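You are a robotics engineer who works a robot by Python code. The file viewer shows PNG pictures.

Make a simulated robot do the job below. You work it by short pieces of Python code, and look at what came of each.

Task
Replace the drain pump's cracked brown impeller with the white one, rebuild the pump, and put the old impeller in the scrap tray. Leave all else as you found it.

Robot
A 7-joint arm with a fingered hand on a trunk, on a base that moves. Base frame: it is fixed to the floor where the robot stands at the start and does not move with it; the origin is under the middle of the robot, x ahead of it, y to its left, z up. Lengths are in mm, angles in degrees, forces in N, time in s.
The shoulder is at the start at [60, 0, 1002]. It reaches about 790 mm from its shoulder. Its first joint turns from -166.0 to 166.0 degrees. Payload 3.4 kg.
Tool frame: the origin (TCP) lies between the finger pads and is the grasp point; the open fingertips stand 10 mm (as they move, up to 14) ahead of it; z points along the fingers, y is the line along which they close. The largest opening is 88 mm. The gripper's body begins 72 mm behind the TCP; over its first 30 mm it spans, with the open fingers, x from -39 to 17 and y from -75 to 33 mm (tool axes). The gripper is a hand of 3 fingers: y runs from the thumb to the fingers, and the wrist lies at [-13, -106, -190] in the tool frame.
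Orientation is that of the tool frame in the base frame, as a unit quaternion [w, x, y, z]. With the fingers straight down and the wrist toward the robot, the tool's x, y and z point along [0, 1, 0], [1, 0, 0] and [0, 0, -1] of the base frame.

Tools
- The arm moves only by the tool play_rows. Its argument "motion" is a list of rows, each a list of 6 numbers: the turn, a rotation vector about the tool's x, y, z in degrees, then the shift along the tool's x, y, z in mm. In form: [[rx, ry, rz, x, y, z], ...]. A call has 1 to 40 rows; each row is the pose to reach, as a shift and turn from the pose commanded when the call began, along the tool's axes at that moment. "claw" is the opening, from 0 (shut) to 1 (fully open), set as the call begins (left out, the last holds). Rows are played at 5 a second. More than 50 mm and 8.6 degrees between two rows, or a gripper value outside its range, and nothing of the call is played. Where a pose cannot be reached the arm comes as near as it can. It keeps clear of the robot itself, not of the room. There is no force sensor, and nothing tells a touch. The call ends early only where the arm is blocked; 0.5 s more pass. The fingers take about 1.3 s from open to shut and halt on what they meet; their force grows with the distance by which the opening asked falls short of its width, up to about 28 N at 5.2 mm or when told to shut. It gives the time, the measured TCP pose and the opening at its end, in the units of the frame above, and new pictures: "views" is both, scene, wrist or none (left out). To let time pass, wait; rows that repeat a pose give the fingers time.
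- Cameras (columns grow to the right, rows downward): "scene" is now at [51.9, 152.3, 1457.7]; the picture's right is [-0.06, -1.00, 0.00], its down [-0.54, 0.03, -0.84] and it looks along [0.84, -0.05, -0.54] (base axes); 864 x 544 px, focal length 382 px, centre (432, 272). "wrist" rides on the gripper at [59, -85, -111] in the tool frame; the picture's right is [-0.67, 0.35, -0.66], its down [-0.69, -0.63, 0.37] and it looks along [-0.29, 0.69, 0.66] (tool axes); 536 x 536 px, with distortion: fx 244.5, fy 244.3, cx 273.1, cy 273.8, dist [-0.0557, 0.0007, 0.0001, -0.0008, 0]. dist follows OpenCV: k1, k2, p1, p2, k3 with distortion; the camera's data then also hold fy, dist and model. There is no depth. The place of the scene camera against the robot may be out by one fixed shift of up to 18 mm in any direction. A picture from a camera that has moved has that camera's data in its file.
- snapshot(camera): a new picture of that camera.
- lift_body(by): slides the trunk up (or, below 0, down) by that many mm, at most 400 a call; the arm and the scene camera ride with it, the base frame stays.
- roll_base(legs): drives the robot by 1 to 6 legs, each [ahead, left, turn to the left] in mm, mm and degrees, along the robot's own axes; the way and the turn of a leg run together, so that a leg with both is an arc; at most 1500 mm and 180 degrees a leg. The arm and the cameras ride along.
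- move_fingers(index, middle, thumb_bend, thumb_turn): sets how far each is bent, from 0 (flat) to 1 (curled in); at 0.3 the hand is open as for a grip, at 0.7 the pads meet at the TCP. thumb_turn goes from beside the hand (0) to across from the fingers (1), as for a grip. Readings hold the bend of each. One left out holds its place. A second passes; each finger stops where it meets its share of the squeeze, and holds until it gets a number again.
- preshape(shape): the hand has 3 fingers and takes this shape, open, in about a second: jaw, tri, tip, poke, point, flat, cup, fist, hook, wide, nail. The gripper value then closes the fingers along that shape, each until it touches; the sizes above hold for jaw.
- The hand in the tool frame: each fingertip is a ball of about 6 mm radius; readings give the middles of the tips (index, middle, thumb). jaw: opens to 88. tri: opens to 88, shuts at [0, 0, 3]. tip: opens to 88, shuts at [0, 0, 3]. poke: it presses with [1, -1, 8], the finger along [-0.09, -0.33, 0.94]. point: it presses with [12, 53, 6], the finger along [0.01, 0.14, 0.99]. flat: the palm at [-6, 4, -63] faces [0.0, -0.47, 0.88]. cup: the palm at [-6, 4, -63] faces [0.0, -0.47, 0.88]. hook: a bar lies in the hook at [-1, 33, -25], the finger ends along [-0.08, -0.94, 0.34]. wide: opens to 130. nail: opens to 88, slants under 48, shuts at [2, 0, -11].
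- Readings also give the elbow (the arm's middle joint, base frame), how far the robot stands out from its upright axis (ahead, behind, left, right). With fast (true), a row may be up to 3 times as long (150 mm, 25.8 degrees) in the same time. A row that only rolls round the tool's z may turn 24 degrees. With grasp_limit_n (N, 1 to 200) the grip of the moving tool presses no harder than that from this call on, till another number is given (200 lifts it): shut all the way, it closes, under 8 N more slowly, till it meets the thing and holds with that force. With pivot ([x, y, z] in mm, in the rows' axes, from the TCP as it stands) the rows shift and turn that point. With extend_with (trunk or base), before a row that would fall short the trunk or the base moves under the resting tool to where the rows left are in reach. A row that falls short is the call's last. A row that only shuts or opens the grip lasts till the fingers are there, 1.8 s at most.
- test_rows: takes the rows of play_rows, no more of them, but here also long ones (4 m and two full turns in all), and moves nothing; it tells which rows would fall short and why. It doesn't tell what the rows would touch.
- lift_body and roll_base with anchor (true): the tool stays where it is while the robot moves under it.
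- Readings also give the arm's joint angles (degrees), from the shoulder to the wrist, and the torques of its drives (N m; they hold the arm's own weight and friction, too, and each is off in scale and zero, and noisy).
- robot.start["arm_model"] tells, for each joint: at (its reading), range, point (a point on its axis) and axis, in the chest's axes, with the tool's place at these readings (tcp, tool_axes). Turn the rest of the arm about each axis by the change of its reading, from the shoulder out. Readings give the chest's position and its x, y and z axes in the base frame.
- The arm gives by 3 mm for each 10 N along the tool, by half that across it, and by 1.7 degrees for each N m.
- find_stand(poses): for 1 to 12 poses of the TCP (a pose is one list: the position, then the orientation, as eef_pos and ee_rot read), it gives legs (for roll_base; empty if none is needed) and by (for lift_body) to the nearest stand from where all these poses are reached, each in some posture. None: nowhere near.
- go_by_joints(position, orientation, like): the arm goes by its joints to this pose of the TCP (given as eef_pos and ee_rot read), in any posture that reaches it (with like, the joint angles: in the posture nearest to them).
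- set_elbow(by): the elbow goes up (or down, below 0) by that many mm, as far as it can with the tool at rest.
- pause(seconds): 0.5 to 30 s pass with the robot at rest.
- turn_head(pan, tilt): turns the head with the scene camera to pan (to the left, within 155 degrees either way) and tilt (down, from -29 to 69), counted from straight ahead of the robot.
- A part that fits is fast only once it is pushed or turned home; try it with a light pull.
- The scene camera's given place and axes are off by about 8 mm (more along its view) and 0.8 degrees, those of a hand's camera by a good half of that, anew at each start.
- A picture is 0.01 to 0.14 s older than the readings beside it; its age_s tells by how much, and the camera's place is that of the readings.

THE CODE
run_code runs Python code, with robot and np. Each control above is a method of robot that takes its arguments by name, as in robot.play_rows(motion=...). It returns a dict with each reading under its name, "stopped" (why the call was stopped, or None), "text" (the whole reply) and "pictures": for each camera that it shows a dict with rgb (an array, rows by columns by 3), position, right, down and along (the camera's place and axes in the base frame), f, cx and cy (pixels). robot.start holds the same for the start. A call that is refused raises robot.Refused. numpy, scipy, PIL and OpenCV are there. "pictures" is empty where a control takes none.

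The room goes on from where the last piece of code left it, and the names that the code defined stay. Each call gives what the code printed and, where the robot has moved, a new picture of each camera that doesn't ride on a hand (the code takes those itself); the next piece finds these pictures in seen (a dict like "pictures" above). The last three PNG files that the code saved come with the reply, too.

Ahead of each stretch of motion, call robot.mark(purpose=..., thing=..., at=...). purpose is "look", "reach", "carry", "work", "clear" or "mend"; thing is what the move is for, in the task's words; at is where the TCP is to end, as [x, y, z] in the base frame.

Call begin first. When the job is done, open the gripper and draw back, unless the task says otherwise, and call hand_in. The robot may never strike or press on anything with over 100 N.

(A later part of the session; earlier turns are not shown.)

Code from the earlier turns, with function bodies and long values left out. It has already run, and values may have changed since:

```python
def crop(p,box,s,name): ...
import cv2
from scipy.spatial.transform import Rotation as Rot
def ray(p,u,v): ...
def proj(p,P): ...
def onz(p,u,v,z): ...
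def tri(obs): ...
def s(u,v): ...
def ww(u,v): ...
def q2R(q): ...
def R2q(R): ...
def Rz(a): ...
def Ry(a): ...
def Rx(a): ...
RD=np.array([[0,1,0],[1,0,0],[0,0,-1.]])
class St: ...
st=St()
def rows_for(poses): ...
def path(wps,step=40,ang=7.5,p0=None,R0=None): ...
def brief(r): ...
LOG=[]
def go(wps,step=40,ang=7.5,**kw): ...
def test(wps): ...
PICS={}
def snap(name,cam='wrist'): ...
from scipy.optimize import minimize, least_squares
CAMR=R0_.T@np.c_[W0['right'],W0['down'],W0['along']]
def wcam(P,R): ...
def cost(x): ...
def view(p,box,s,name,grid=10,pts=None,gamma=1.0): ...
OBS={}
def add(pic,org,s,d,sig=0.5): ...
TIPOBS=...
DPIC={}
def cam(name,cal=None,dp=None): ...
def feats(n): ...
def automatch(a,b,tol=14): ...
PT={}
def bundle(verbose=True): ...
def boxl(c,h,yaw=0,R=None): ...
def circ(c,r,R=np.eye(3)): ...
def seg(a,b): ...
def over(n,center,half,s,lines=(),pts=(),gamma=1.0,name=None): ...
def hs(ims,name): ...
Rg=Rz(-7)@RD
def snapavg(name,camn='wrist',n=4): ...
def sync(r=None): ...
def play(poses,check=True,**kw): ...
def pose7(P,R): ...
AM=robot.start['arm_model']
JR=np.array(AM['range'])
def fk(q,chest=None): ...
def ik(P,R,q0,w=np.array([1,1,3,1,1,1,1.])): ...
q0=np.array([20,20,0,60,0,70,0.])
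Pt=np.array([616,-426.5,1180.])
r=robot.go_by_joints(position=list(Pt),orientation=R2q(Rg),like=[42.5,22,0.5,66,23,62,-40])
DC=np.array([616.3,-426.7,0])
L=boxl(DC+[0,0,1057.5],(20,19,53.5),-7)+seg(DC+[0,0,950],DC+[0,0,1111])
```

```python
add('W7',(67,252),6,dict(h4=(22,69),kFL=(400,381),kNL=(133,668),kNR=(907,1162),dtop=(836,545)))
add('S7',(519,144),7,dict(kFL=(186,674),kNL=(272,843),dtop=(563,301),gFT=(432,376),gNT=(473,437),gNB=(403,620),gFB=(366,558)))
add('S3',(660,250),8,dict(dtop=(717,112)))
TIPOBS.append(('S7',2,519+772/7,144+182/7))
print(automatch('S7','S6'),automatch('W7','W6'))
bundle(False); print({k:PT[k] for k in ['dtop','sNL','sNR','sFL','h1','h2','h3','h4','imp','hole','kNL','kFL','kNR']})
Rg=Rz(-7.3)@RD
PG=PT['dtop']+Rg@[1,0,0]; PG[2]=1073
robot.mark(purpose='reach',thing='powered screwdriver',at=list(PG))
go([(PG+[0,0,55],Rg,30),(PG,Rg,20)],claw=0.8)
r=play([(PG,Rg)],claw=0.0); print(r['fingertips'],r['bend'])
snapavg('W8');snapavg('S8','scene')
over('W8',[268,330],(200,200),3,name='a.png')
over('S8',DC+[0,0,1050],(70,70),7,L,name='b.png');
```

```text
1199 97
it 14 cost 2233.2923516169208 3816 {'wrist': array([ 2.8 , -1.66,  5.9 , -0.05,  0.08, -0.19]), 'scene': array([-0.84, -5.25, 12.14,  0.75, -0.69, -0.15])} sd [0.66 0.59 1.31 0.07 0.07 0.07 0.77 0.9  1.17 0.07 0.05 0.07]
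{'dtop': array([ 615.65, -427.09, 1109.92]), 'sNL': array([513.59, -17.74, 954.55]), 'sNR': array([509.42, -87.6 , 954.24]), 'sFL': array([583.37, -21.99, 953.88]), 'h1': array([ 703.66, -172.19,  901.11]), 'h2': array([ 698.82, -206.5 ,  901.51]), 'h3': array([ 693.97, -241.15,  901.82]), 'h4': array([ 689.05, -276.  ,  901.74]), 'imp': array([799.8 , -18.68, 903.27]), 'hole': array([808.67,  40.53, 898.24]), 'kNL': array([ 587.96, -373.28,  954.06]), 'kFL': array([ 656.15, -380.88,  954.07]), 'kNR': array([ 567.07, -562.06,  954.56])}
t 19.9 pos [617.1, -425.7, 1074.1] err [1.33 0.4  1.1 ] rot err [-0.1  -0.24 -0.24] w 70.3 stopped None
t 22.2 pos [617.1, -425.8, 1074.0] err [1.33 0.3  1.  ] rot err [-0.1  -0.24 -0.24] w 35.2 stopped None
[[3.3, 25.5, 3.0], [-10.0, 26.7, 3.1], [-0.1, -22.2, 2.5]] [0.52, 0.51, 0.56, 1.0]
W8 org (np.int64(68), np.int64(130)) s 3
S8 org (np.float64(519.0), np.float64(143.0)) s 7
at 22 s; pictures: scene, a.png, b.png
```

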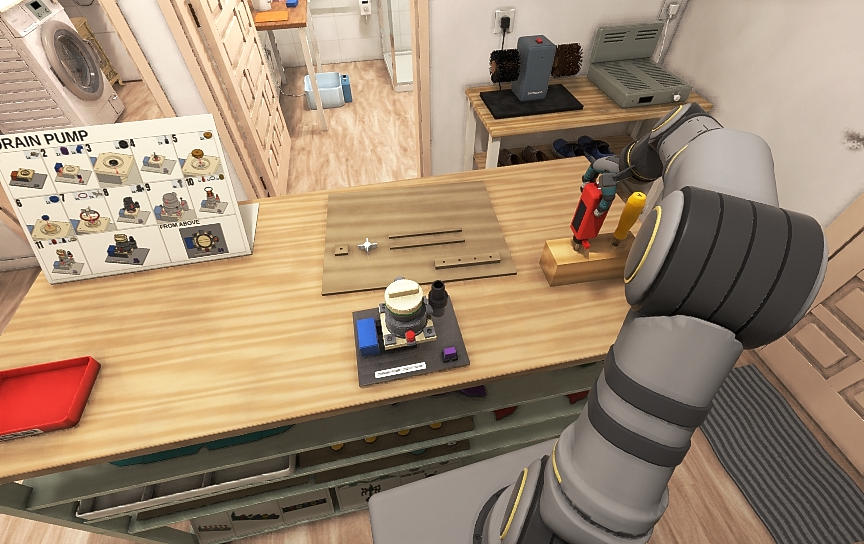

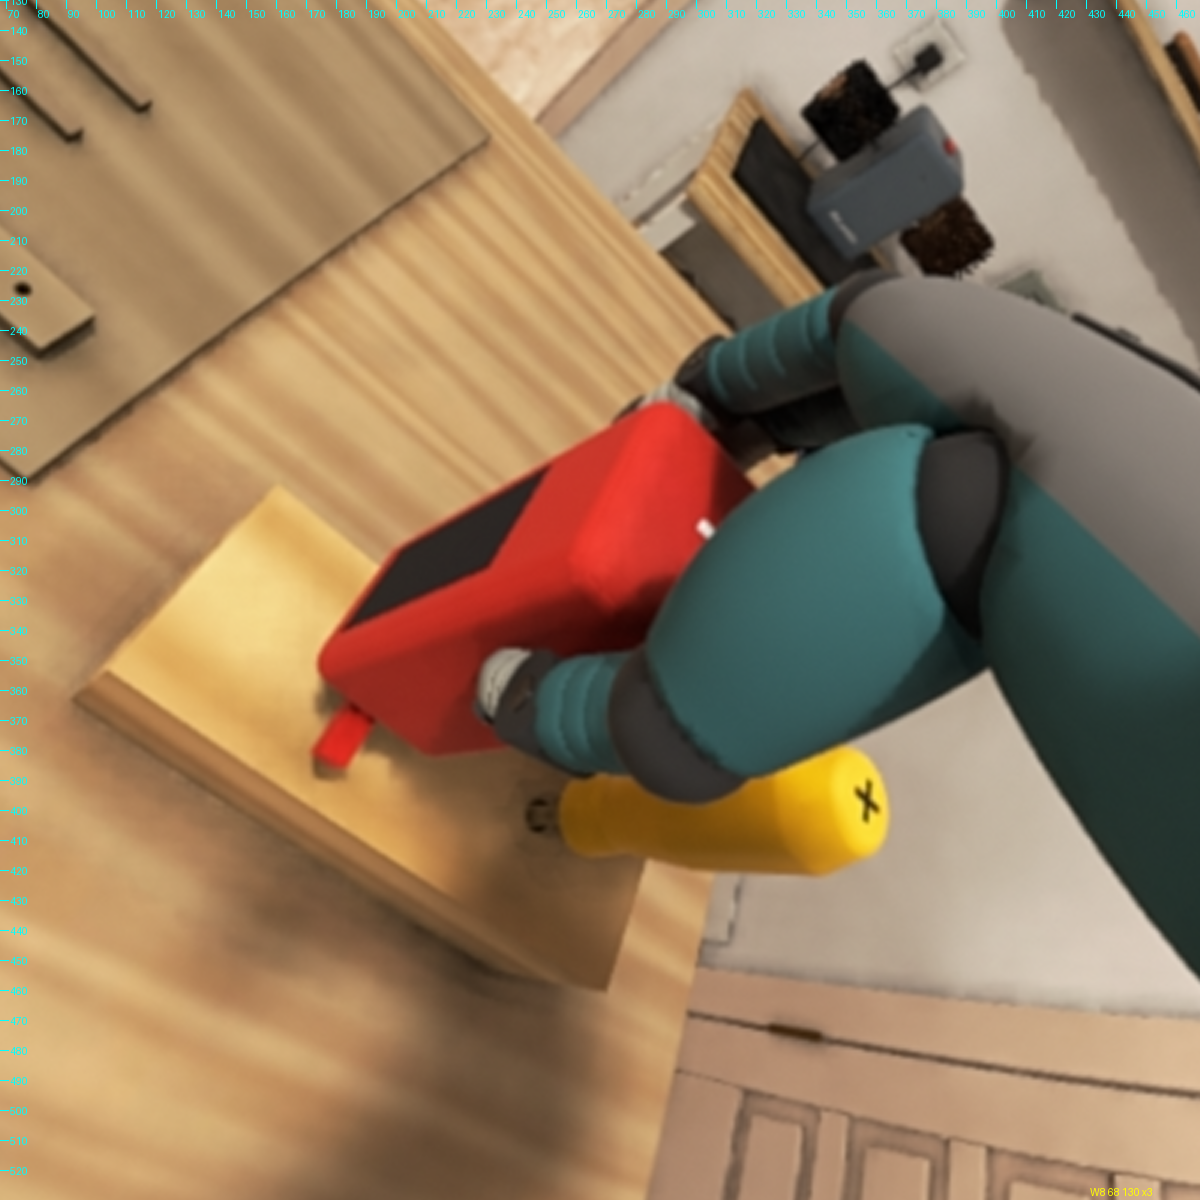

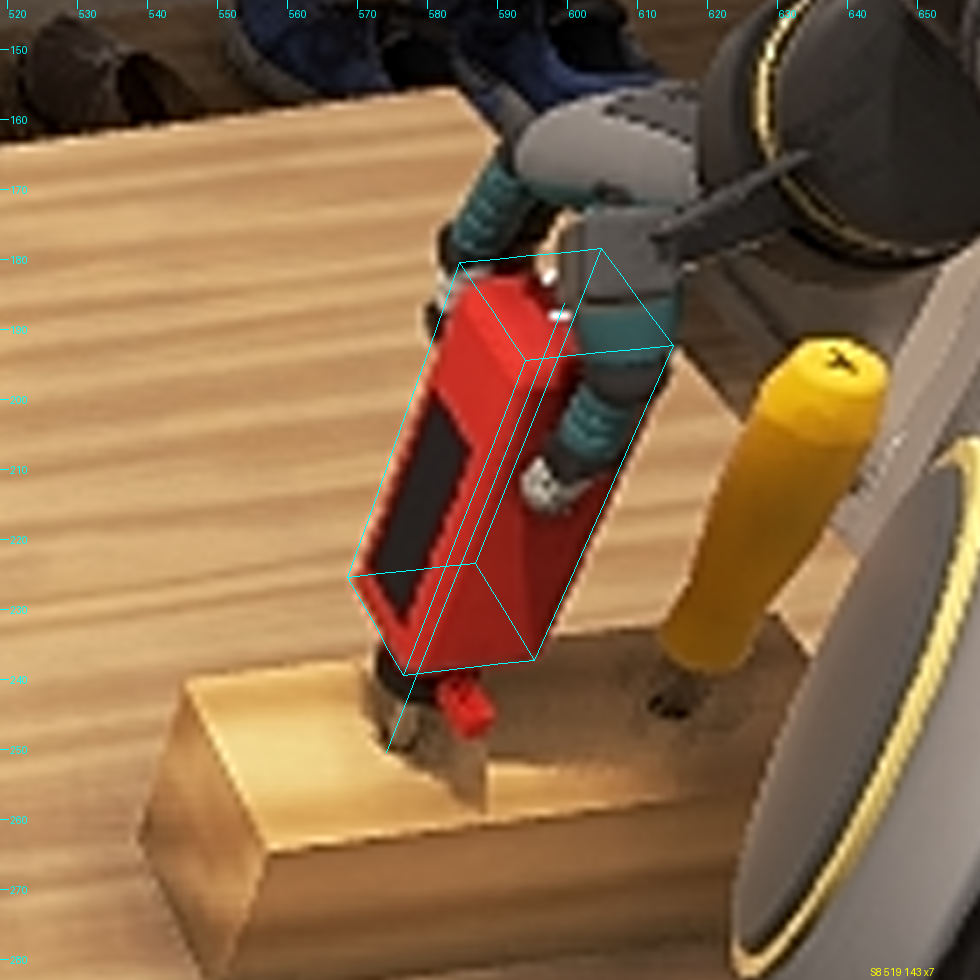

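```python
GRIP0=(np.array(st.last['eef_pos']),q2R(st.last['ee_rot']),st.p.copy(),st.R.copy())
robot.mark(purpose='carry',thing='powered screwdriver',at=list(PG+[0,0,90]))
r=go([(PG+[0,0,20],Rg,10),(PG+[0,0,90],Rg,18)]); print(r['fingertips'],r['joint torques'])
snapavg('W9');snapavg('S9','scene')
over('W9',[200,340],(75,65),9,name='a.png')
over('S9',DC+[0,0,1090],(50,75),8,name='b.png');
```

```text
t 23.9 pos [616.6, -426.8, 1165.4] err [ 0.83 -0.7   2.4 ] rot err [ 0.06 -0.41 -0.16] w 32.4 stopped None
[[3.3, 25.5, 3.0], [-10.0, 26.7, 3.1], [-0.1, -22.2, 2.5]] [-0.09, -9.69, -0.18, -6.33, 0.58, -0.45, 0.15]
W9 org (np.int64(125), np.int64(275)) s 9
S9 org (np.float64(546.0), np.float64(121.0)) s 8
at 24 s; pictures: scene, a.png, b.png
```

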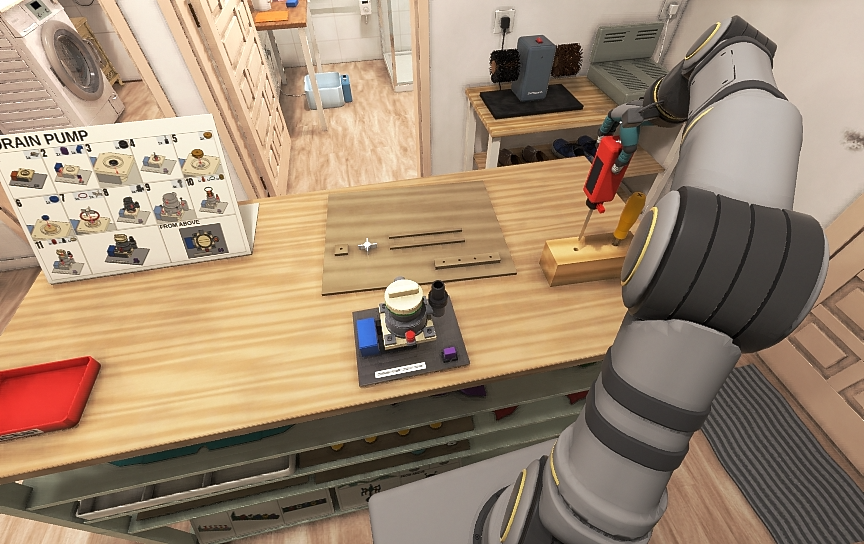

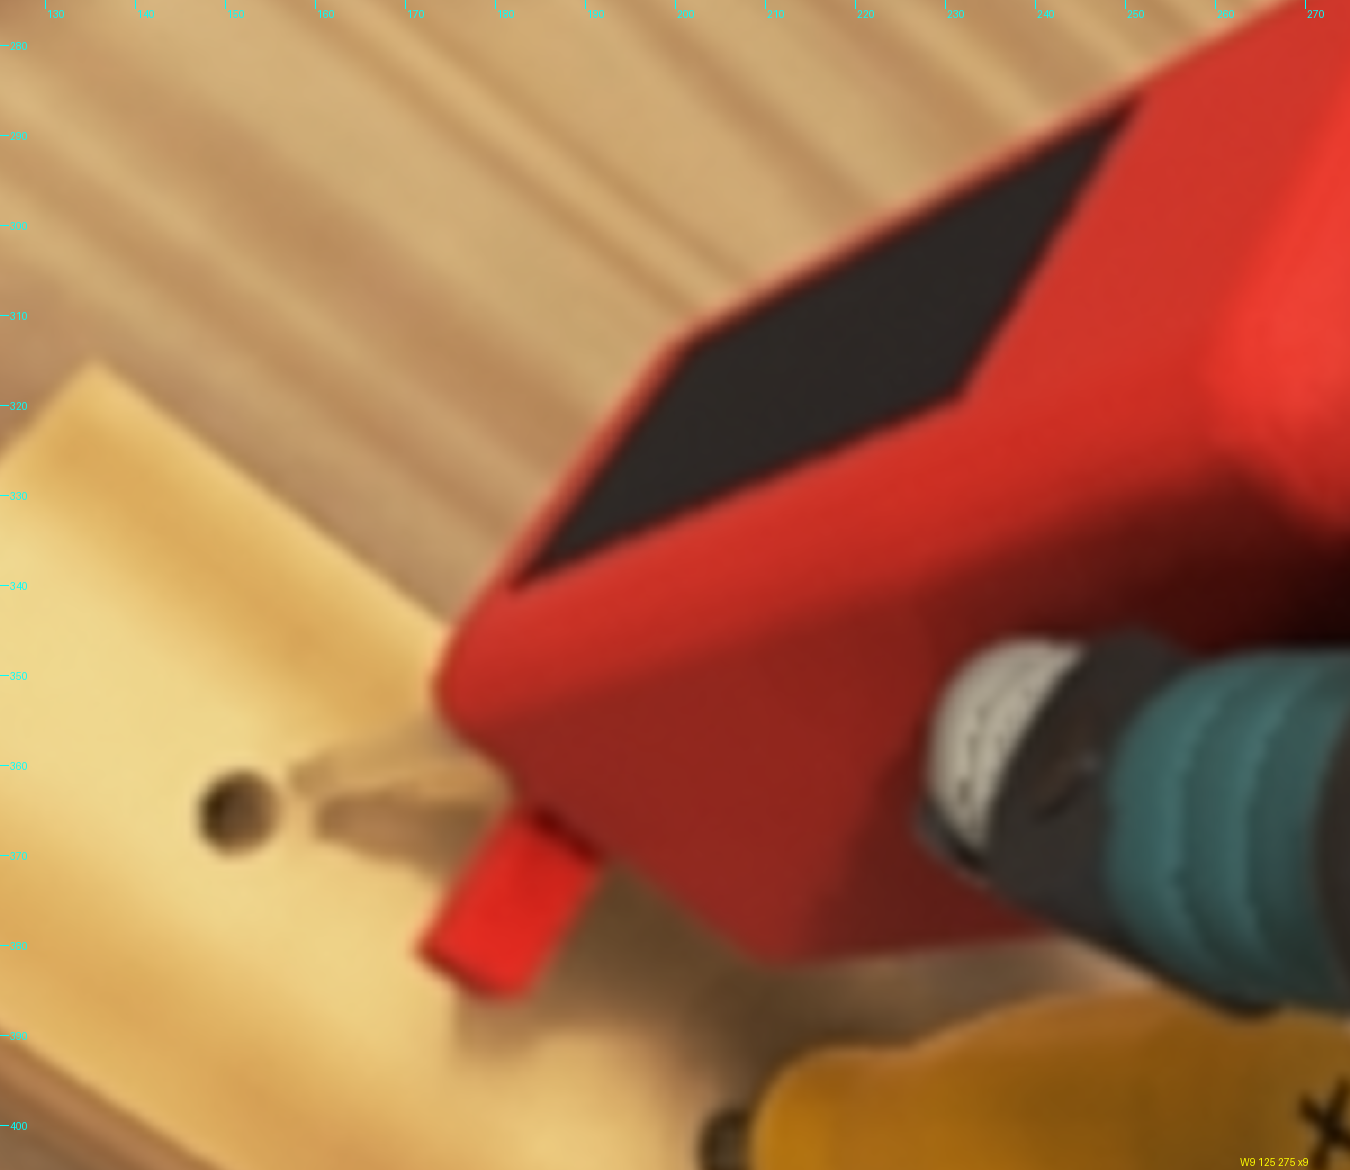

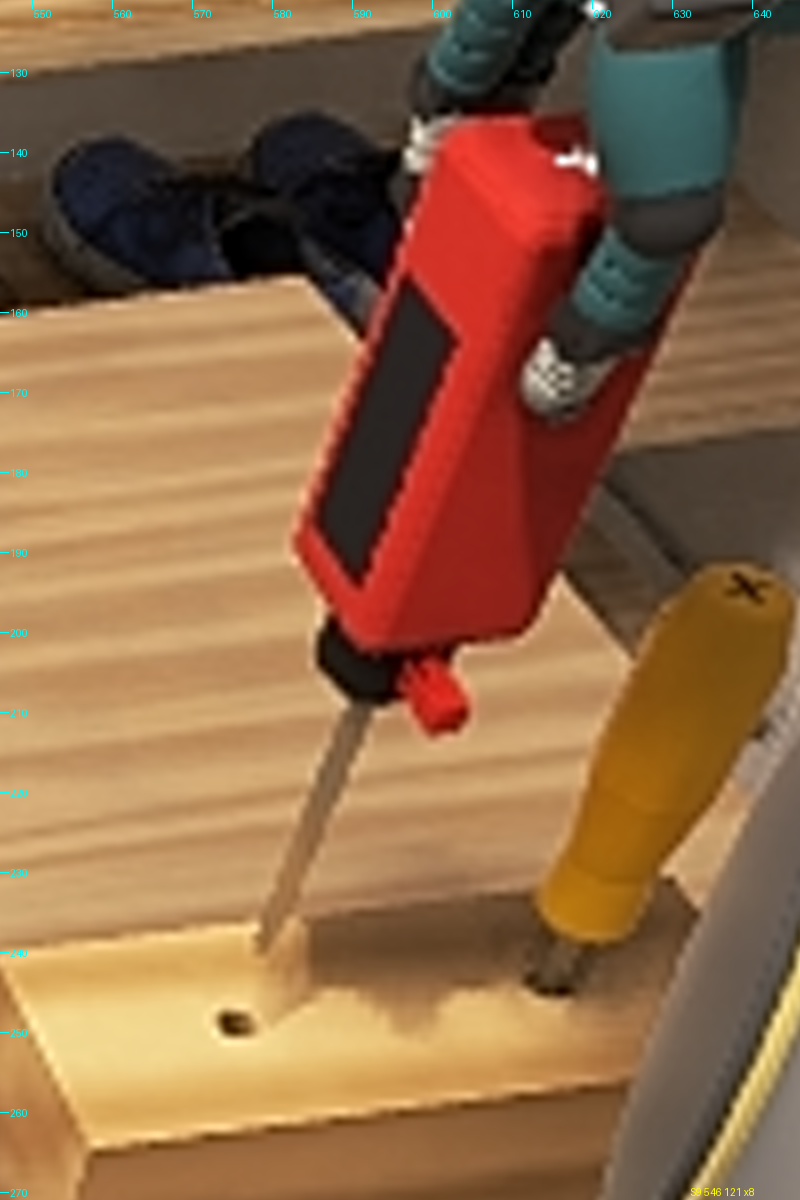

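```python
add('W9',(125,275),9,dict(dhole=(238,812),kFL=(95,358)))
add('S9',(546,121),8,dict(dhole=(236,1023),kNL=(88,1150)))
print(automatch('S9','S7'),automatch('W9','W7'))
bundle(False); print(PT['dhole'])
def tcp_of(n):
    p=PICS[n]; d=DPIC.get(n,np.zeros(6))
    # tool pose implied by the wrist camera's data (finer than the rounded readings)
    M=np.c_[p['right'],p['down'],p['along']]; U_,_,Vt=np.linalg.svd(M); M=U_@Vt
    return p['tcp'],p['R']
def totool(n,X): P,R=tcp_of(n); return (np.array(X)-P)@R
def fromtool(n,x): P,R=tcp_of(n); return P+np.array(x)@R.T
X,e=tri([(cam('W9'),125+290/9,275+781/9),(cam('S9'),546+259/8,121+956/8)]); print(X,e,totool('W9',X))
for nm,a,b in [('gFB',(688,348),(313,513)),('gNB',(509,594),(361,586)),('gFT',(1146,88),(410,272)),('gNT',(962,400),(459,344))]:
    Y,e=tri([(cam('W9'),125+a[0]/9,275+a[1]/9),(cam('S9'),546+b[0]/8,121+b[1]/8)]); print(nm,totool('W9',Y),e, (PT[nm]-PT['dtop'])@Rg)
for n in ['W0','W1','W2','W3','W4','W5','W6','W7','W8','W9']:
    p=PICS[n]; print(n,(p['position']-p['tcp'])@p['R'], Rot.from_matrix(CAMR.T@p['R'].T@np.c_[p['right'],p['down'],p['along']]).as_rotvec(degrees=True))
```

```text
1398 406
it 13 cost 2562.324273033894 5625 {'wrist': array([ 3.24, -1.89,  7.05, -0.11,  0.  , -0.2 ]), 'scene': array([-0.76, -6.65, 13.33,  0.65, -0.68, -0.14])} sd [0.63 0.57 1.19 0.06 0.07 0.06 0.76 0.77 1.04 0.07 0.05 0.06]
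[ 617.67 -429.17  952.73]
[ 617.92 -427.69  977.26] [0.3, 0.3] [ -1.06   0.11 188.14]
gFB [20.35 11.34 58.69] [0.3, 0.3] [21.07 11.04 92.87]
gNB [ 19.91 -13.61  59.2 ] [0.1, 0.1] [ 20.76 -13.58  92.6 ]
gFT [18.75 13.45 -1.27] [1.2, 1.2] [21.18 11.45 30.  ]
gNT [ 18.04 -11.22   0.29] [0.3, 0.3] [ 21.04 -13.84  29.64]
W0 [  59.34  -86.24 -111.51] [ 0.  0. -0.]
W1 [  59.5   -84.08 -112.14] [-0.22  0.03 -0.1 ]
W2 [  58.49  -86.1  -111.37] [-0.13 -0.05  0.04]
W3 [  58.39  -83.33 -110.41] [-0.17 -0.04 -0.12]
W4 [  57.72  -85.72 -112.7 ] [-0.06 -0.03  0.03]
W5 [  58.42  -85.13 -110.4 ] [-0.14  0.01  0.05]
W6 [  57.82  -85.44 -109.52] [-0.11 -0.06 -0.23]
W7 [  58.52  -84.89 -111.57] [-0.02  0.09  0.08]
W8 [  58.64  -85.18 -110.24] [-0.01  0.05  0.14]
W9 [  60.14  -83.03 -109.07] [-0.23 -0.05 -0.06]
at 24 s; pictures: none, as the robot has not moved
```

```python
import inspect
TIP=np.array([-1.06,0.3,187.0])
def tipcmd(X,R=None):
    R=st.R if R is None else R; return np.array(X,float)-R@TIP
def smooth(wps,step=40,ang=7.5,rad=25,end_step=None):
    # rounded corners, even spacing; wps: (P,R)
    P=[st.p]+[np.array(w[0],float) for w in wps]; Rs=[st.R]
    for w in wps: Rs.append(Rs[-1] if w[1] is None else w[1])
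    pts=[P[0]]; s_=[0.0]
    for i in range(1,len(P)-1):
        a=P[i-1]-P[i]; b=P[i+1]-P[i]; la,lb=np.linalg.norm(a),np.linalg.norm(b); d=min(rad,la/2,lb/2)
        for t in np.linspace(0,1,9):
            pts.append(P[i]+(1-t)**2*a/la*d+t**2*b/lb*d); s_.append(i-(1-t)**2*d/la+t**2*d/lb)
    pts.append(P[-1]); s_.append(len(P)-1.0); pts=np.array(pts); s_=np.array(s_)
    # resample finely
    cum=np.r_[0,np.cumsum(np.linalg.norm(np.diff(pts,axis=0),axis=1)+1e-6)]; u=np.linspace(0,cum[-1],400)
    F=np.c_[[np.interp(u,cum,pts[:,k]) for k in range(3)]].T; S_=np.interp(u,cum,s_)
    from scipy.spatial.transform import Slerp
    RR=Slerp(np.arange(len(Rs)),Rot.from_matrix(np.array(Rs)))(np.clip(S_,0,len(Rs)-1))
    da=np.degrees((RR[:-1].inv()*RR[1:]).magnitude()); dl=np.diff(u)
    es=end_step or step/2.5
    v=np.minimum(step,np.minimum(es+0.6*(u[-1]-u[1:]),step/2.5+0.8*u[1:]))
    T=np.r_[0,np.cumsum(np.maximum(dl/v,da/ang))]; n=int(np.ceil(T[-1]))
    ii=[int(round(np.interp(T[-1]*k/n,T,np.arange(400)))) for k in range(1,n+1)]
    return [(F[i],RR[i].as_matrix()) for i in ii]
def flow(wps,step=40,ang=7.5,rad=25,end_step=None,**kw): return play(smooth(wps,step,ang,rad,end_step),**kw)
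SC={'NL':PT['sNL'].copy(),'NR':PT['sNR'].copy(),'FL':PT['sFL'].copy()}; SC['FR']=SC['NR']+SC['FL']-SC['NL']; print(SC)
Rw=Rz(-7.3)@RD
tg=SC['NR']+[0,0,8]
robot.mark(purpose='carry',thing='powered screwdriver to the near right screw',at=list(tipcmd(tg,Rw)))
r=flow([(tipcmd([590,-350,1010],Rw),Rw),(tipcmd([495,-140,1010],Rw),Rw),(tipcmd(SC['NR']+[0,0,45],Rw),Rw),(tipcmd(tg,Rw),Rw)],end_step=8)
_snap=snap
def snap(name,cam='wrist'):
    p=_snap(name,cam); p['cmd']=(st.p.copy(),st.R.copy()); return p
snapavg('W10');snapavg('S10','scene')
pts=[SC['NR'],fromtool('W10',TIP)]
hs([over('W10',SC['NR'],40,10,pts=pts),over('S10',SC['NR'],40,10,pts=pts)],'a.png')
over('W10',[200,340],(190,190),3,name='b.png');
```

```text
{'NL': array([514.34, -18.05, 954.16]), 'NR': array([510.15, -87.89, 953.83]), 'FL': array([584.07, -22.3 , 953.43]), 'FR': array([579.88, -92.13, 953.11])}
t 27.3 pos [510.9, -85.7, 1149.4] err [0.91 1.1  0.57] rot err [-0.11 -0.4  -0.24] w 32.4 stopped None
W10 org (np.float64(115.0), np.float64(325.0)) s 10
S10 org (np.float64(390.0), np.float64(290.0)) s 10
W10 org (np.int64(10), np.int64(150)) s 3
at 27 s; pictures: scene, a.png, b.png
```

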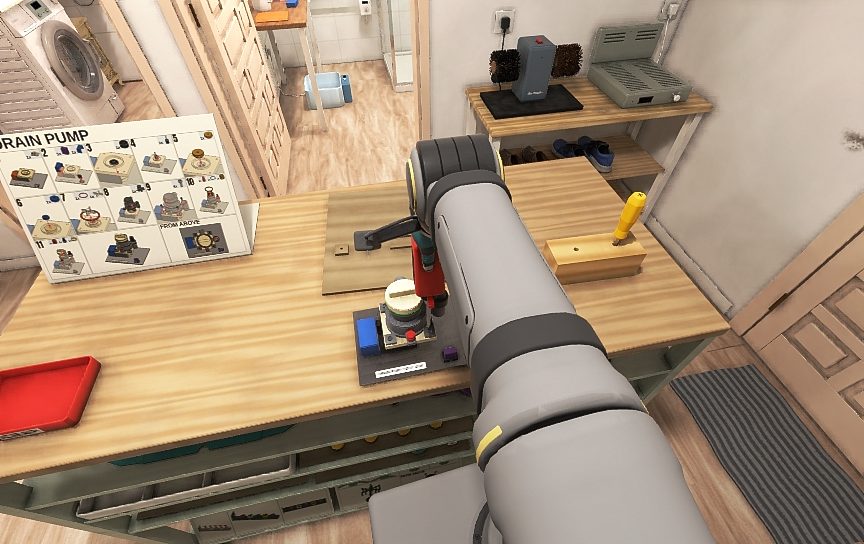

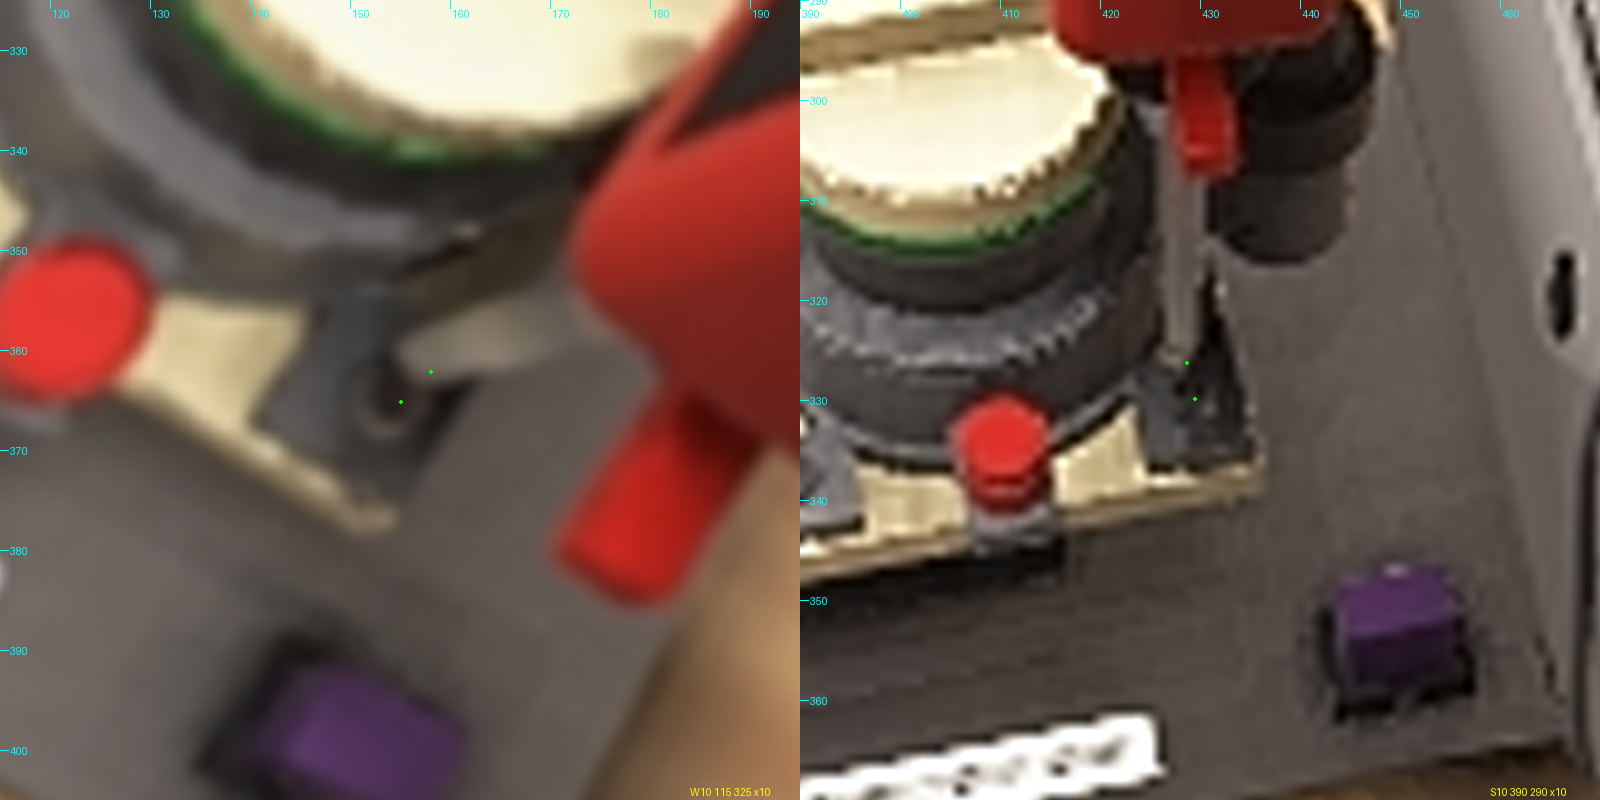

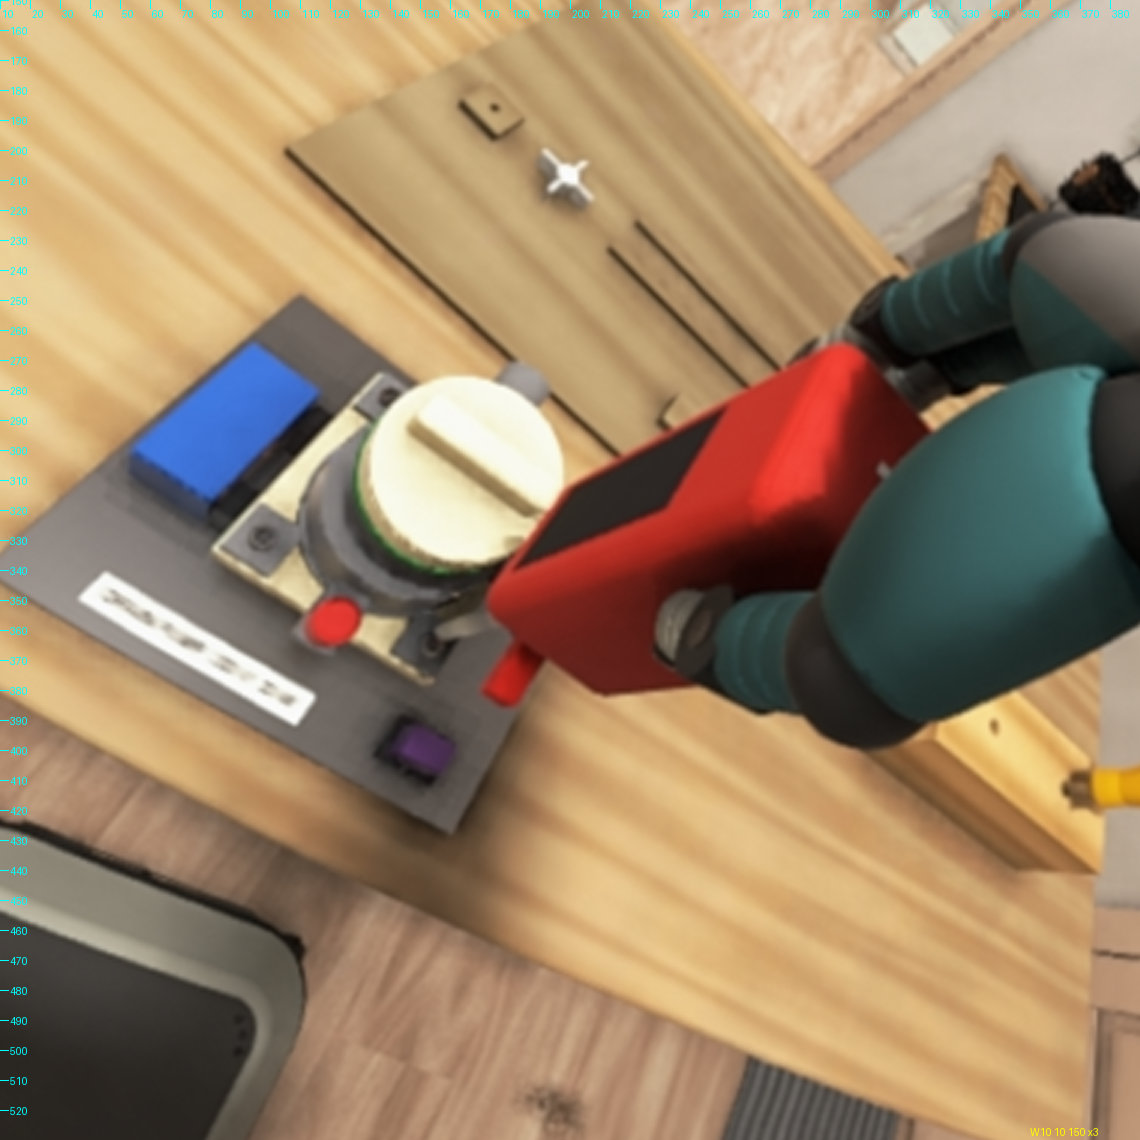

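```python
def gray(n):
    p=PICS[n]
    if 'f32' not in p: p['f32']=np.asarray(p['rgb']).astype(np.float32)
    return p['f32']
def patch(c,img,X,half,res):
    g=np.arange(-half,half+1)*res; a,b=np.meshgrid(g,g)
    uv=proj(c,np.array(X)+np.c_[-b.ravel(),-a.ravel(),0*a.ravel()]).astype(np.float32).reshape(a.shape+(2,))
    return cv2.remap(img,uv[...,0],uv[...,1],cv2.INTER_CUBIC,borderMode=cv2.BORDER_CONSTANT),uv
def track1(new,ref,k,rad=5.0,srch=5.0,res=0.5):
    cr,cn=cam(ref),cam(new); X=onz(cr,*OBS[k][ref][:2],PT[k][2])
    T,_=patch(cr,gray(ref),X,int(rad/res),res); I,uv=patch(cn,gray(new),X,int((rad+srch)/res),res)
    H,W=gray(new).shape[:2]; c=uv[uv.shape[0]//2,uv.shape[1]//2]
    if not(6<c[0]<W-6 and 6<c[1]<H-6) or (X-cn['position'])@cn['along']<20: return None
    m=cv2.matchTemplate(I,T,cv2.TM_CCOEFF_NORMED); j,i=np.unravel_index(m.argmax(),m.shape)
    if min(i,j)==0 or max(i,j)==m.shape[0]-1: return None
    di=0.5*(m[j,i-1]-m[j,i+1])/(m[j,i-1]-2*m[j,i]+m[j,i+1]-1e-9); dj=0.5*(m[j-1,i]-m[j+1,i])/(m[j-1,i]-2*m[j,i]+m[j+1,i]-1e-9)
    n0=m.shape[0]//2; Y=X+np.array([-(j+dj-n0),-(i+di-n0),0])*res
    return proj(cn,Y),float(m[j,i])
STATIC=['hole','imp','bFL','bFR','bNL','bNR','lNL','lFL','lFR','lNR','pFL','pNL','pNR','h1','h2','h3','h4','kNL','kFL','kNR','dhole','red','noz']
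def refine(new,keys=None,thr=0.88,quiet=False):
    keys=keys or STATIC; cn=cam(new); got={}
    for k in keys:
        if k not in PT: continue
        d=PT[k]-cn['position']; d/=np.linalg.norm(d)
        refs=sorted([r for r in OBS[k] if r!=new and PICS[r]['cam']==PICS[new]['cam'] and not PICS[r].get('tracked')],key=lambda r:-(PT[k]-cam(r)['position'])@d/np.linalg.norm(PT[k]-cam(r)['position']))[:2]
        big=k in('imp','red','noz')
        rs=[track1(new,r,k,rad=9 if big else 6) for r in refs]; rs=[x for x in rs if x and x[1]>thr]
        if rs: got[k]=np.mean([x[0] for x in rs],0)
    ks=list(got); Xs=np.array([PT[k] for k in ks]); U=np.array([got[k] for k in ks])
    if len(ks)<2: print(new,'too few',ks); return got
    sg=np.array([1,1,1,.15,.15,.15])
    def f(d):
        e=(proj(cam(new,dp={new:d}),Xs)-U)/0.35; n=np.linalg.norm(e,axis=1,keepdims=True)+1e-9
        return np.r_[(e*np.sqrt(4*np.log1p(n**2/4))/n).ravel(),d/sg]
    d=least_squares(f,np.zeros(6)).x; DPIC[new]=d; PICS[new]['tracked']=True
    if not quiet: print(new,'d',d,{k:round(float(e),1) for k,e in zip(ks,np.linalg.norm(proj(cam(new),Xs)-U,axis=1))})
    return got
g=refine('W10'); g2=refine('S10')
def camtool(n):
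    # tool pose from the refined wrist camera
    c=cam(n); M=np.c_[c['right'],c['down'],c['along']]; R=M@CAMR2.T; return c['position']-R@CAMp2,R
Ws=[n for n in PICS if PICS[n]['cam']=='wrist' and n in DPIC]
CAMp2=np.mean([(cam(n)['position']-PICS[n]['tcp'])@PICS[n]['R'] for n in Ws],0)
CAMR2=Rot.from_matrix([PICS[n]['R'].T@np.c_[cam(n)['right'],cam(n)['down'],cam(n)['along']] for n in Ws]).mean().as_matrix()
print(CAMp2,camtool('W10')[0],st.p)
zt=st.p[2]-187
print('tip',onz(cam('W10'),155.1,360.3,zt),onz(cam('S10'),428.0,326.8,zt))
print('screw',onz(cam('W10'),153.8,364.8,953.8),SC['NR'])
hs([over('W10',SC['NR'],22,18,pts=[SC['NR']],gamma=.6),over('S10',SC['NR'],22,18,pts=[SC['NR']],gamma=.6)],'a.png')
```

```text
W10 d [-0.35 -1.33  0.09 -0.09 -0.02  0.02] {'hole': 0.1, 'imp': 0.4, 'bFL': 0.0, 'bFR': 0.6, 'bNL': 0.4, 'bNR': 0.6, 'lNL': 0.2, 'lFL': 0.3, 'lFR': 0.1, 'lNR': 0.1, 'pFL': 0.4, 'kNL': 0.1, 'dhole': 0.2}
S10 d [ 0.05  0.22  0.11 -0.04 -0.03  0.01] {'hole': 0.1, 'bFL': 0.2, 'bFR': 0.2, 'bNR': 1.1, 'lNL': 0.4, 'lFL': 0.1, 'lFR': 0.2, 'lNR': 0.2, 'pFL': 0.1, 'kNL': 0.1, 'kFL': 0.2, 'kNR': 0.4, 'dhole': 0.2, 'red': 0.3}
[  55.76  -77.66 -109.05] [ 510.96  -86.05 1148.82] [ 509.99  -86.8  1148.83]
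tip [512.57 -85.21 961.83] [512.66 -86.01 961.83]
screw [509.71 -88.3  953.8 ] [510.15 -87.89 953.83]
W10 org (np.float64(132.0), np.float64(342.0)) s 18
S10 org (np.float64(407.0), np.float64(308.0)) s 18
at 27 s; pictures: a.png
```

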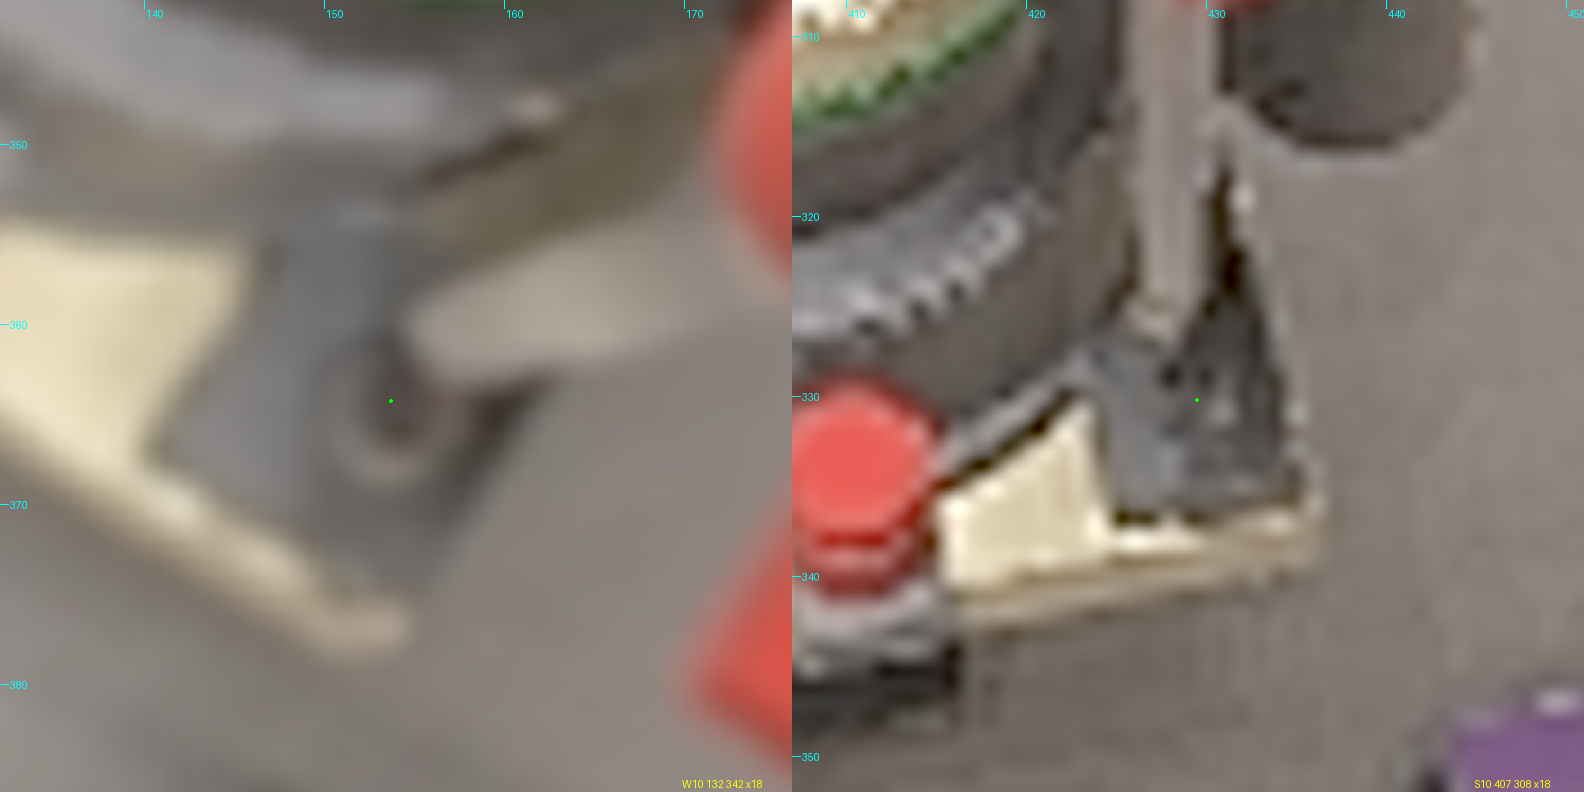

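```python
OFF=np.array([513.2,-86.0,961.8])-st.p; print(OFF)
def tipat(X): return np.array(X,float)-OFF
robot.mark(purpose='work',thing='near right screw',at=list(tipat([510,-88,948])))
r=play([(tipat([510,-88,959]),Rw),(tipat([510,-88,956]),Rw),(tipat([510,-88,954]),Rw),(tipat([510,-88,952]),Rw)])
N=[10]
def look(X,half=22,s=18,gamma=.6,pts=None,scene=True,name='a.png',lines=()):
    N[0]+=1; w_,s_='W%d'%N[0],'S%d'%N[0]
    snapavg(w_); refine(w_,quiet=True); print('tool by cam',camtool(w_)[0],'cmd',st.p,'diff',camtool(w_)[0]-st.p)
    ims=[over(w_,X,half,s,lines,pts=[X] if pts is None else pts,gamma=gamma)]
    if scene:
        snapavg(s_,'scene'); refine(s_,quiet=True); ims.append(over(s_,X,half,s,lines,pts=[X] if pts is None else pts,gamma=gamma))
    if name: hs(ims,name)
    print('torques',st.last['joint torques'],'tips',st.last['fingertips'])
    return w_,s_
look(SC['NR'])
```

```text
[   3.21    0.8  -187.03]
t 28.4 pos [508.2, -89.3, 1141.0] err [ 1.41 -0.5   1.97] rot err [-0.11 -0.4  -0.24] w 32.4 stopped None
tool by cam [ 508.42  -89.12 1139.48] cmd [ 506.79  -88.8  1139.03] diff [ 1.63 -0.32  0.44]
W11 org (np.float64(133.0), np.float64(338.0)) s 18
S11 org (np.float64(407.0), np.float64(308.0)) s 18
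torques [-0.31, -0.59, -1.85, -5.59, 0.13, -0.72, 0.12] tips [[3.3, 25.5, 3.0], [-10.0, 26.7, 3.1], [-0.7, -21.7, 1.4]]
at 28 s; pictures: scene, a.png
```

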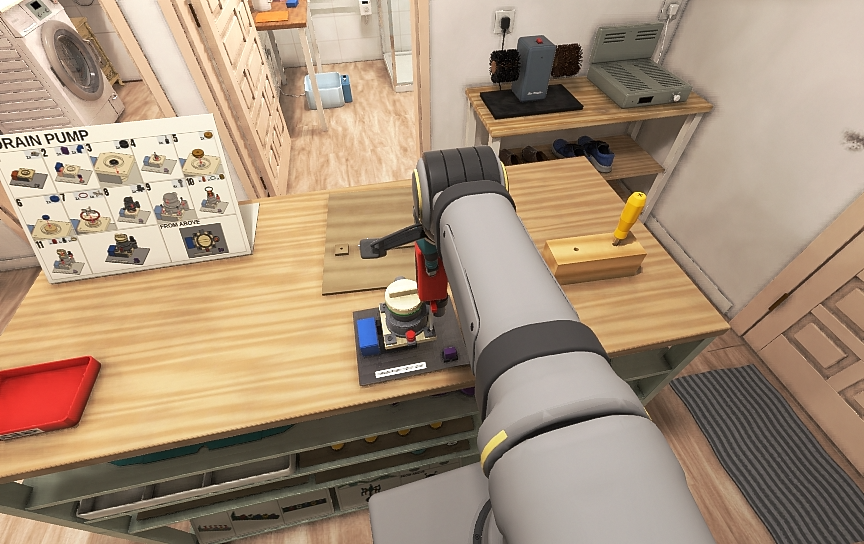

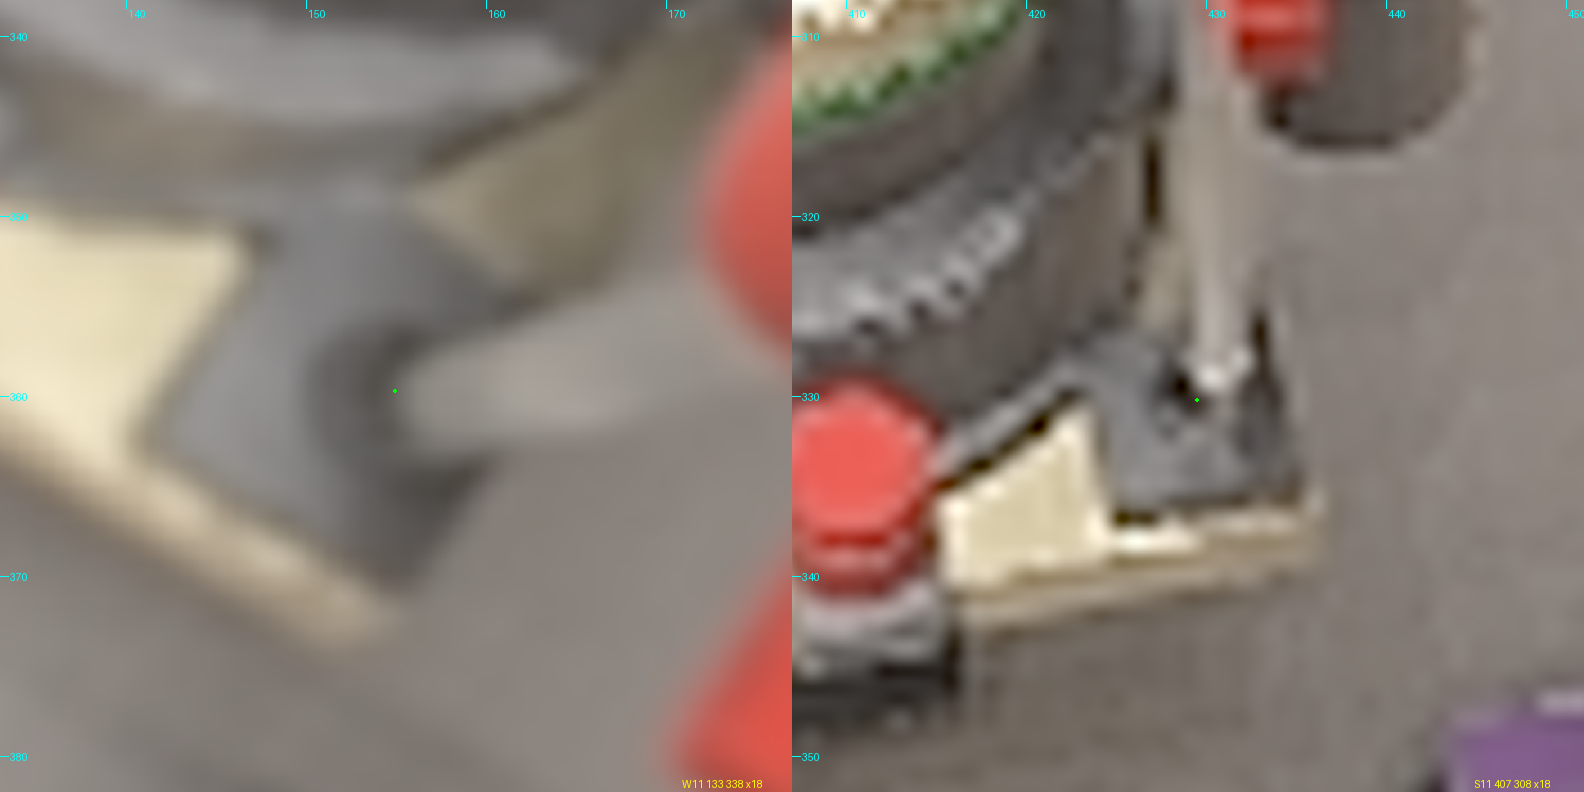

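```python
print(tri([(cam('W11'),156.4,360.3),(cam('S11'),430.4,329.0)]))
for z in (952,954,956): print(onz(cam('W11'),156.4,360.3,z),onz(cam('S11'),430.4,329.0,z))
def jac(q):
    p,R,pts=fk(q); J=np.zeros((6,7))
    for i in range(7):
        d=np.zeros(7);d[i]=1e-3; p2,R2,_=fk(np.array(q)+d); J[:3,i]=(p2-p)/np.radians(1e-3)/1000; J[3:,i]=Rot.from_matrix(R2@R.T).as_rotvec()/np.radians(1e-3)
    return J
print(jac(st.last['joint angles'])[:3]); print(st.last['text'])
hs([over(n,[200,340],(45,45),6,gamma=.7) for n in ('W9','W10','W11')],'a.png')
```

```text
(array([509.4 , -89.02, 958.14]), [0.4, 0.4])
[510.82 -90.   952.  ] [513.27 -90.38 952.  ]
[510.32 -89.55 954.  ] [512.06 -90.07 954.  ]
[509.83 -89.1  956.  ] [510.84 -89.75 956.  ]
[[ 0.04  0.03 -0.03 -0.2   0.02 -0.19  0.01]
 [-0.33 -0.02  0.29 -0.09  0.17  0.02  0.03]
 [-0.   -0.27 -0.1  -0.41  0.01 -0.11  0.01]]
clock: 28.4
eef_pos: [508.2, -89.3, 1141.0]
ee_rot: [0.003, 0.752, 0.659, 0.002]
width: 32.4
shape: jaw
bend: [0.52, 0.51, 0.58, 1.0]
fingertips: [[3.3, 25.5, 3.0], [-10.0, 26.7, 3.1], [-0.7, -21.7, 1.4]]
joint angles: [29.1, -32.5, 28.4, 127.3, 14.3, 44.9, 1.2]
joint torques: [-0.31, -0.59, -1.85, -5.59, 0.13, -0.72, 0.12]
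elbow: [91.4, -62.8, 1339.0]
joints allow a turn about the tool's z of: [0.0, -160.0]
trunk travel left (down, up): [-575.0, 15.0]
robot x, y, heading: [120.0, -131.9, -0.1]
stands out: [441.0, 248.0, 248.0, 248.0]
chest position: [122.0, -130.0, 1102.3]
chest axes: [[1.0, 0.0, 0.0006], [0.0, 1.0, -0.0007], [-0.0006, 0.0007, 1.0]]
head pan, tilt: [-16.0, 50.1]
W9 org (np.int64(155), np.int64(295)) s 6
W10 org (np.int64(155), np.int64(295)) s 6
W11 org (np.int64(155), np.int64(295)) s 6
at 28 s; pictures: a.png
```

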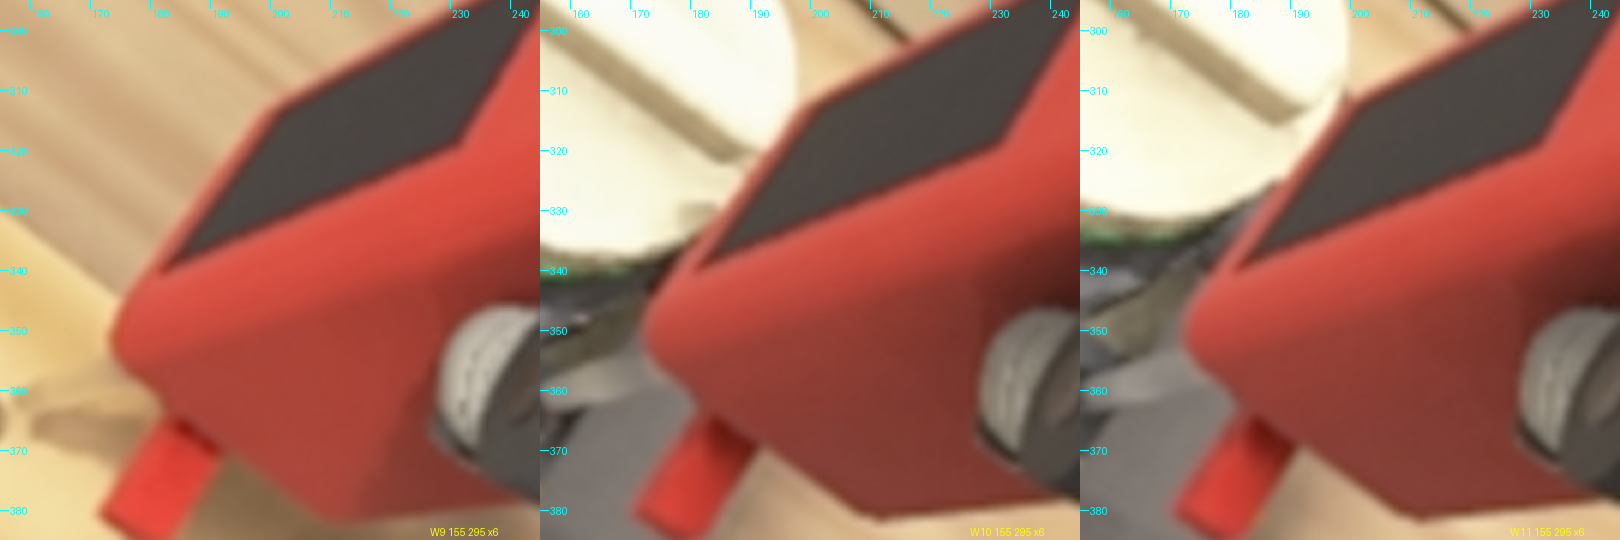

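```python
_play=play
def play(poses,**kw):
    r=_play(poses,**kw); LOG.append((st.p.copy(),r)); print('   tq',r['joint torques']); return r
OFF=np.array([510.3,-89.3,955.0])-st.p; print(OFF)
robot.mark(purpose='work',thing='near right screw',at=list(tipat([510,-88,949])))
r=play([(tipat([510,-88,954]),Rw),(tipat([510,-88,951.5]),Rw),(tipat([510,-88,949]),Rw)])
look(SC['NR'])
```

```text
[   3.51   -0.5  -184.03]
t 29.4 pos [509.0, -88.4, 1139.7] err [ 2.51 -0.9   6.67] rot err [-0.05 -0.81 -0.24] w 32.3 stopped None
   tq [-0.2, 1.99, -0.93, -0.57, -0.02, 0.56, -0.03]
tool by cam [ 507.07  -87.64 1136.71] cmd [ 506.49  -87.5  1133.03] diff [ 0.58 -0.14  3.68]
W12 org (np.float64(135.0), np.float64(337.0)) s 18
S12 org (np.float64(407.0), np.float64(308.0)) s 18
torques [-0.2, 1.99, -0.93, -0.57, -0.02, 0.56, -0.03] tips [[3.3, 25.5, 3.0], [-10.0, 26.7, 3.1], [-1.7, -22.5, 2.5]]
at 33 s; pictures: scene, a.png
```

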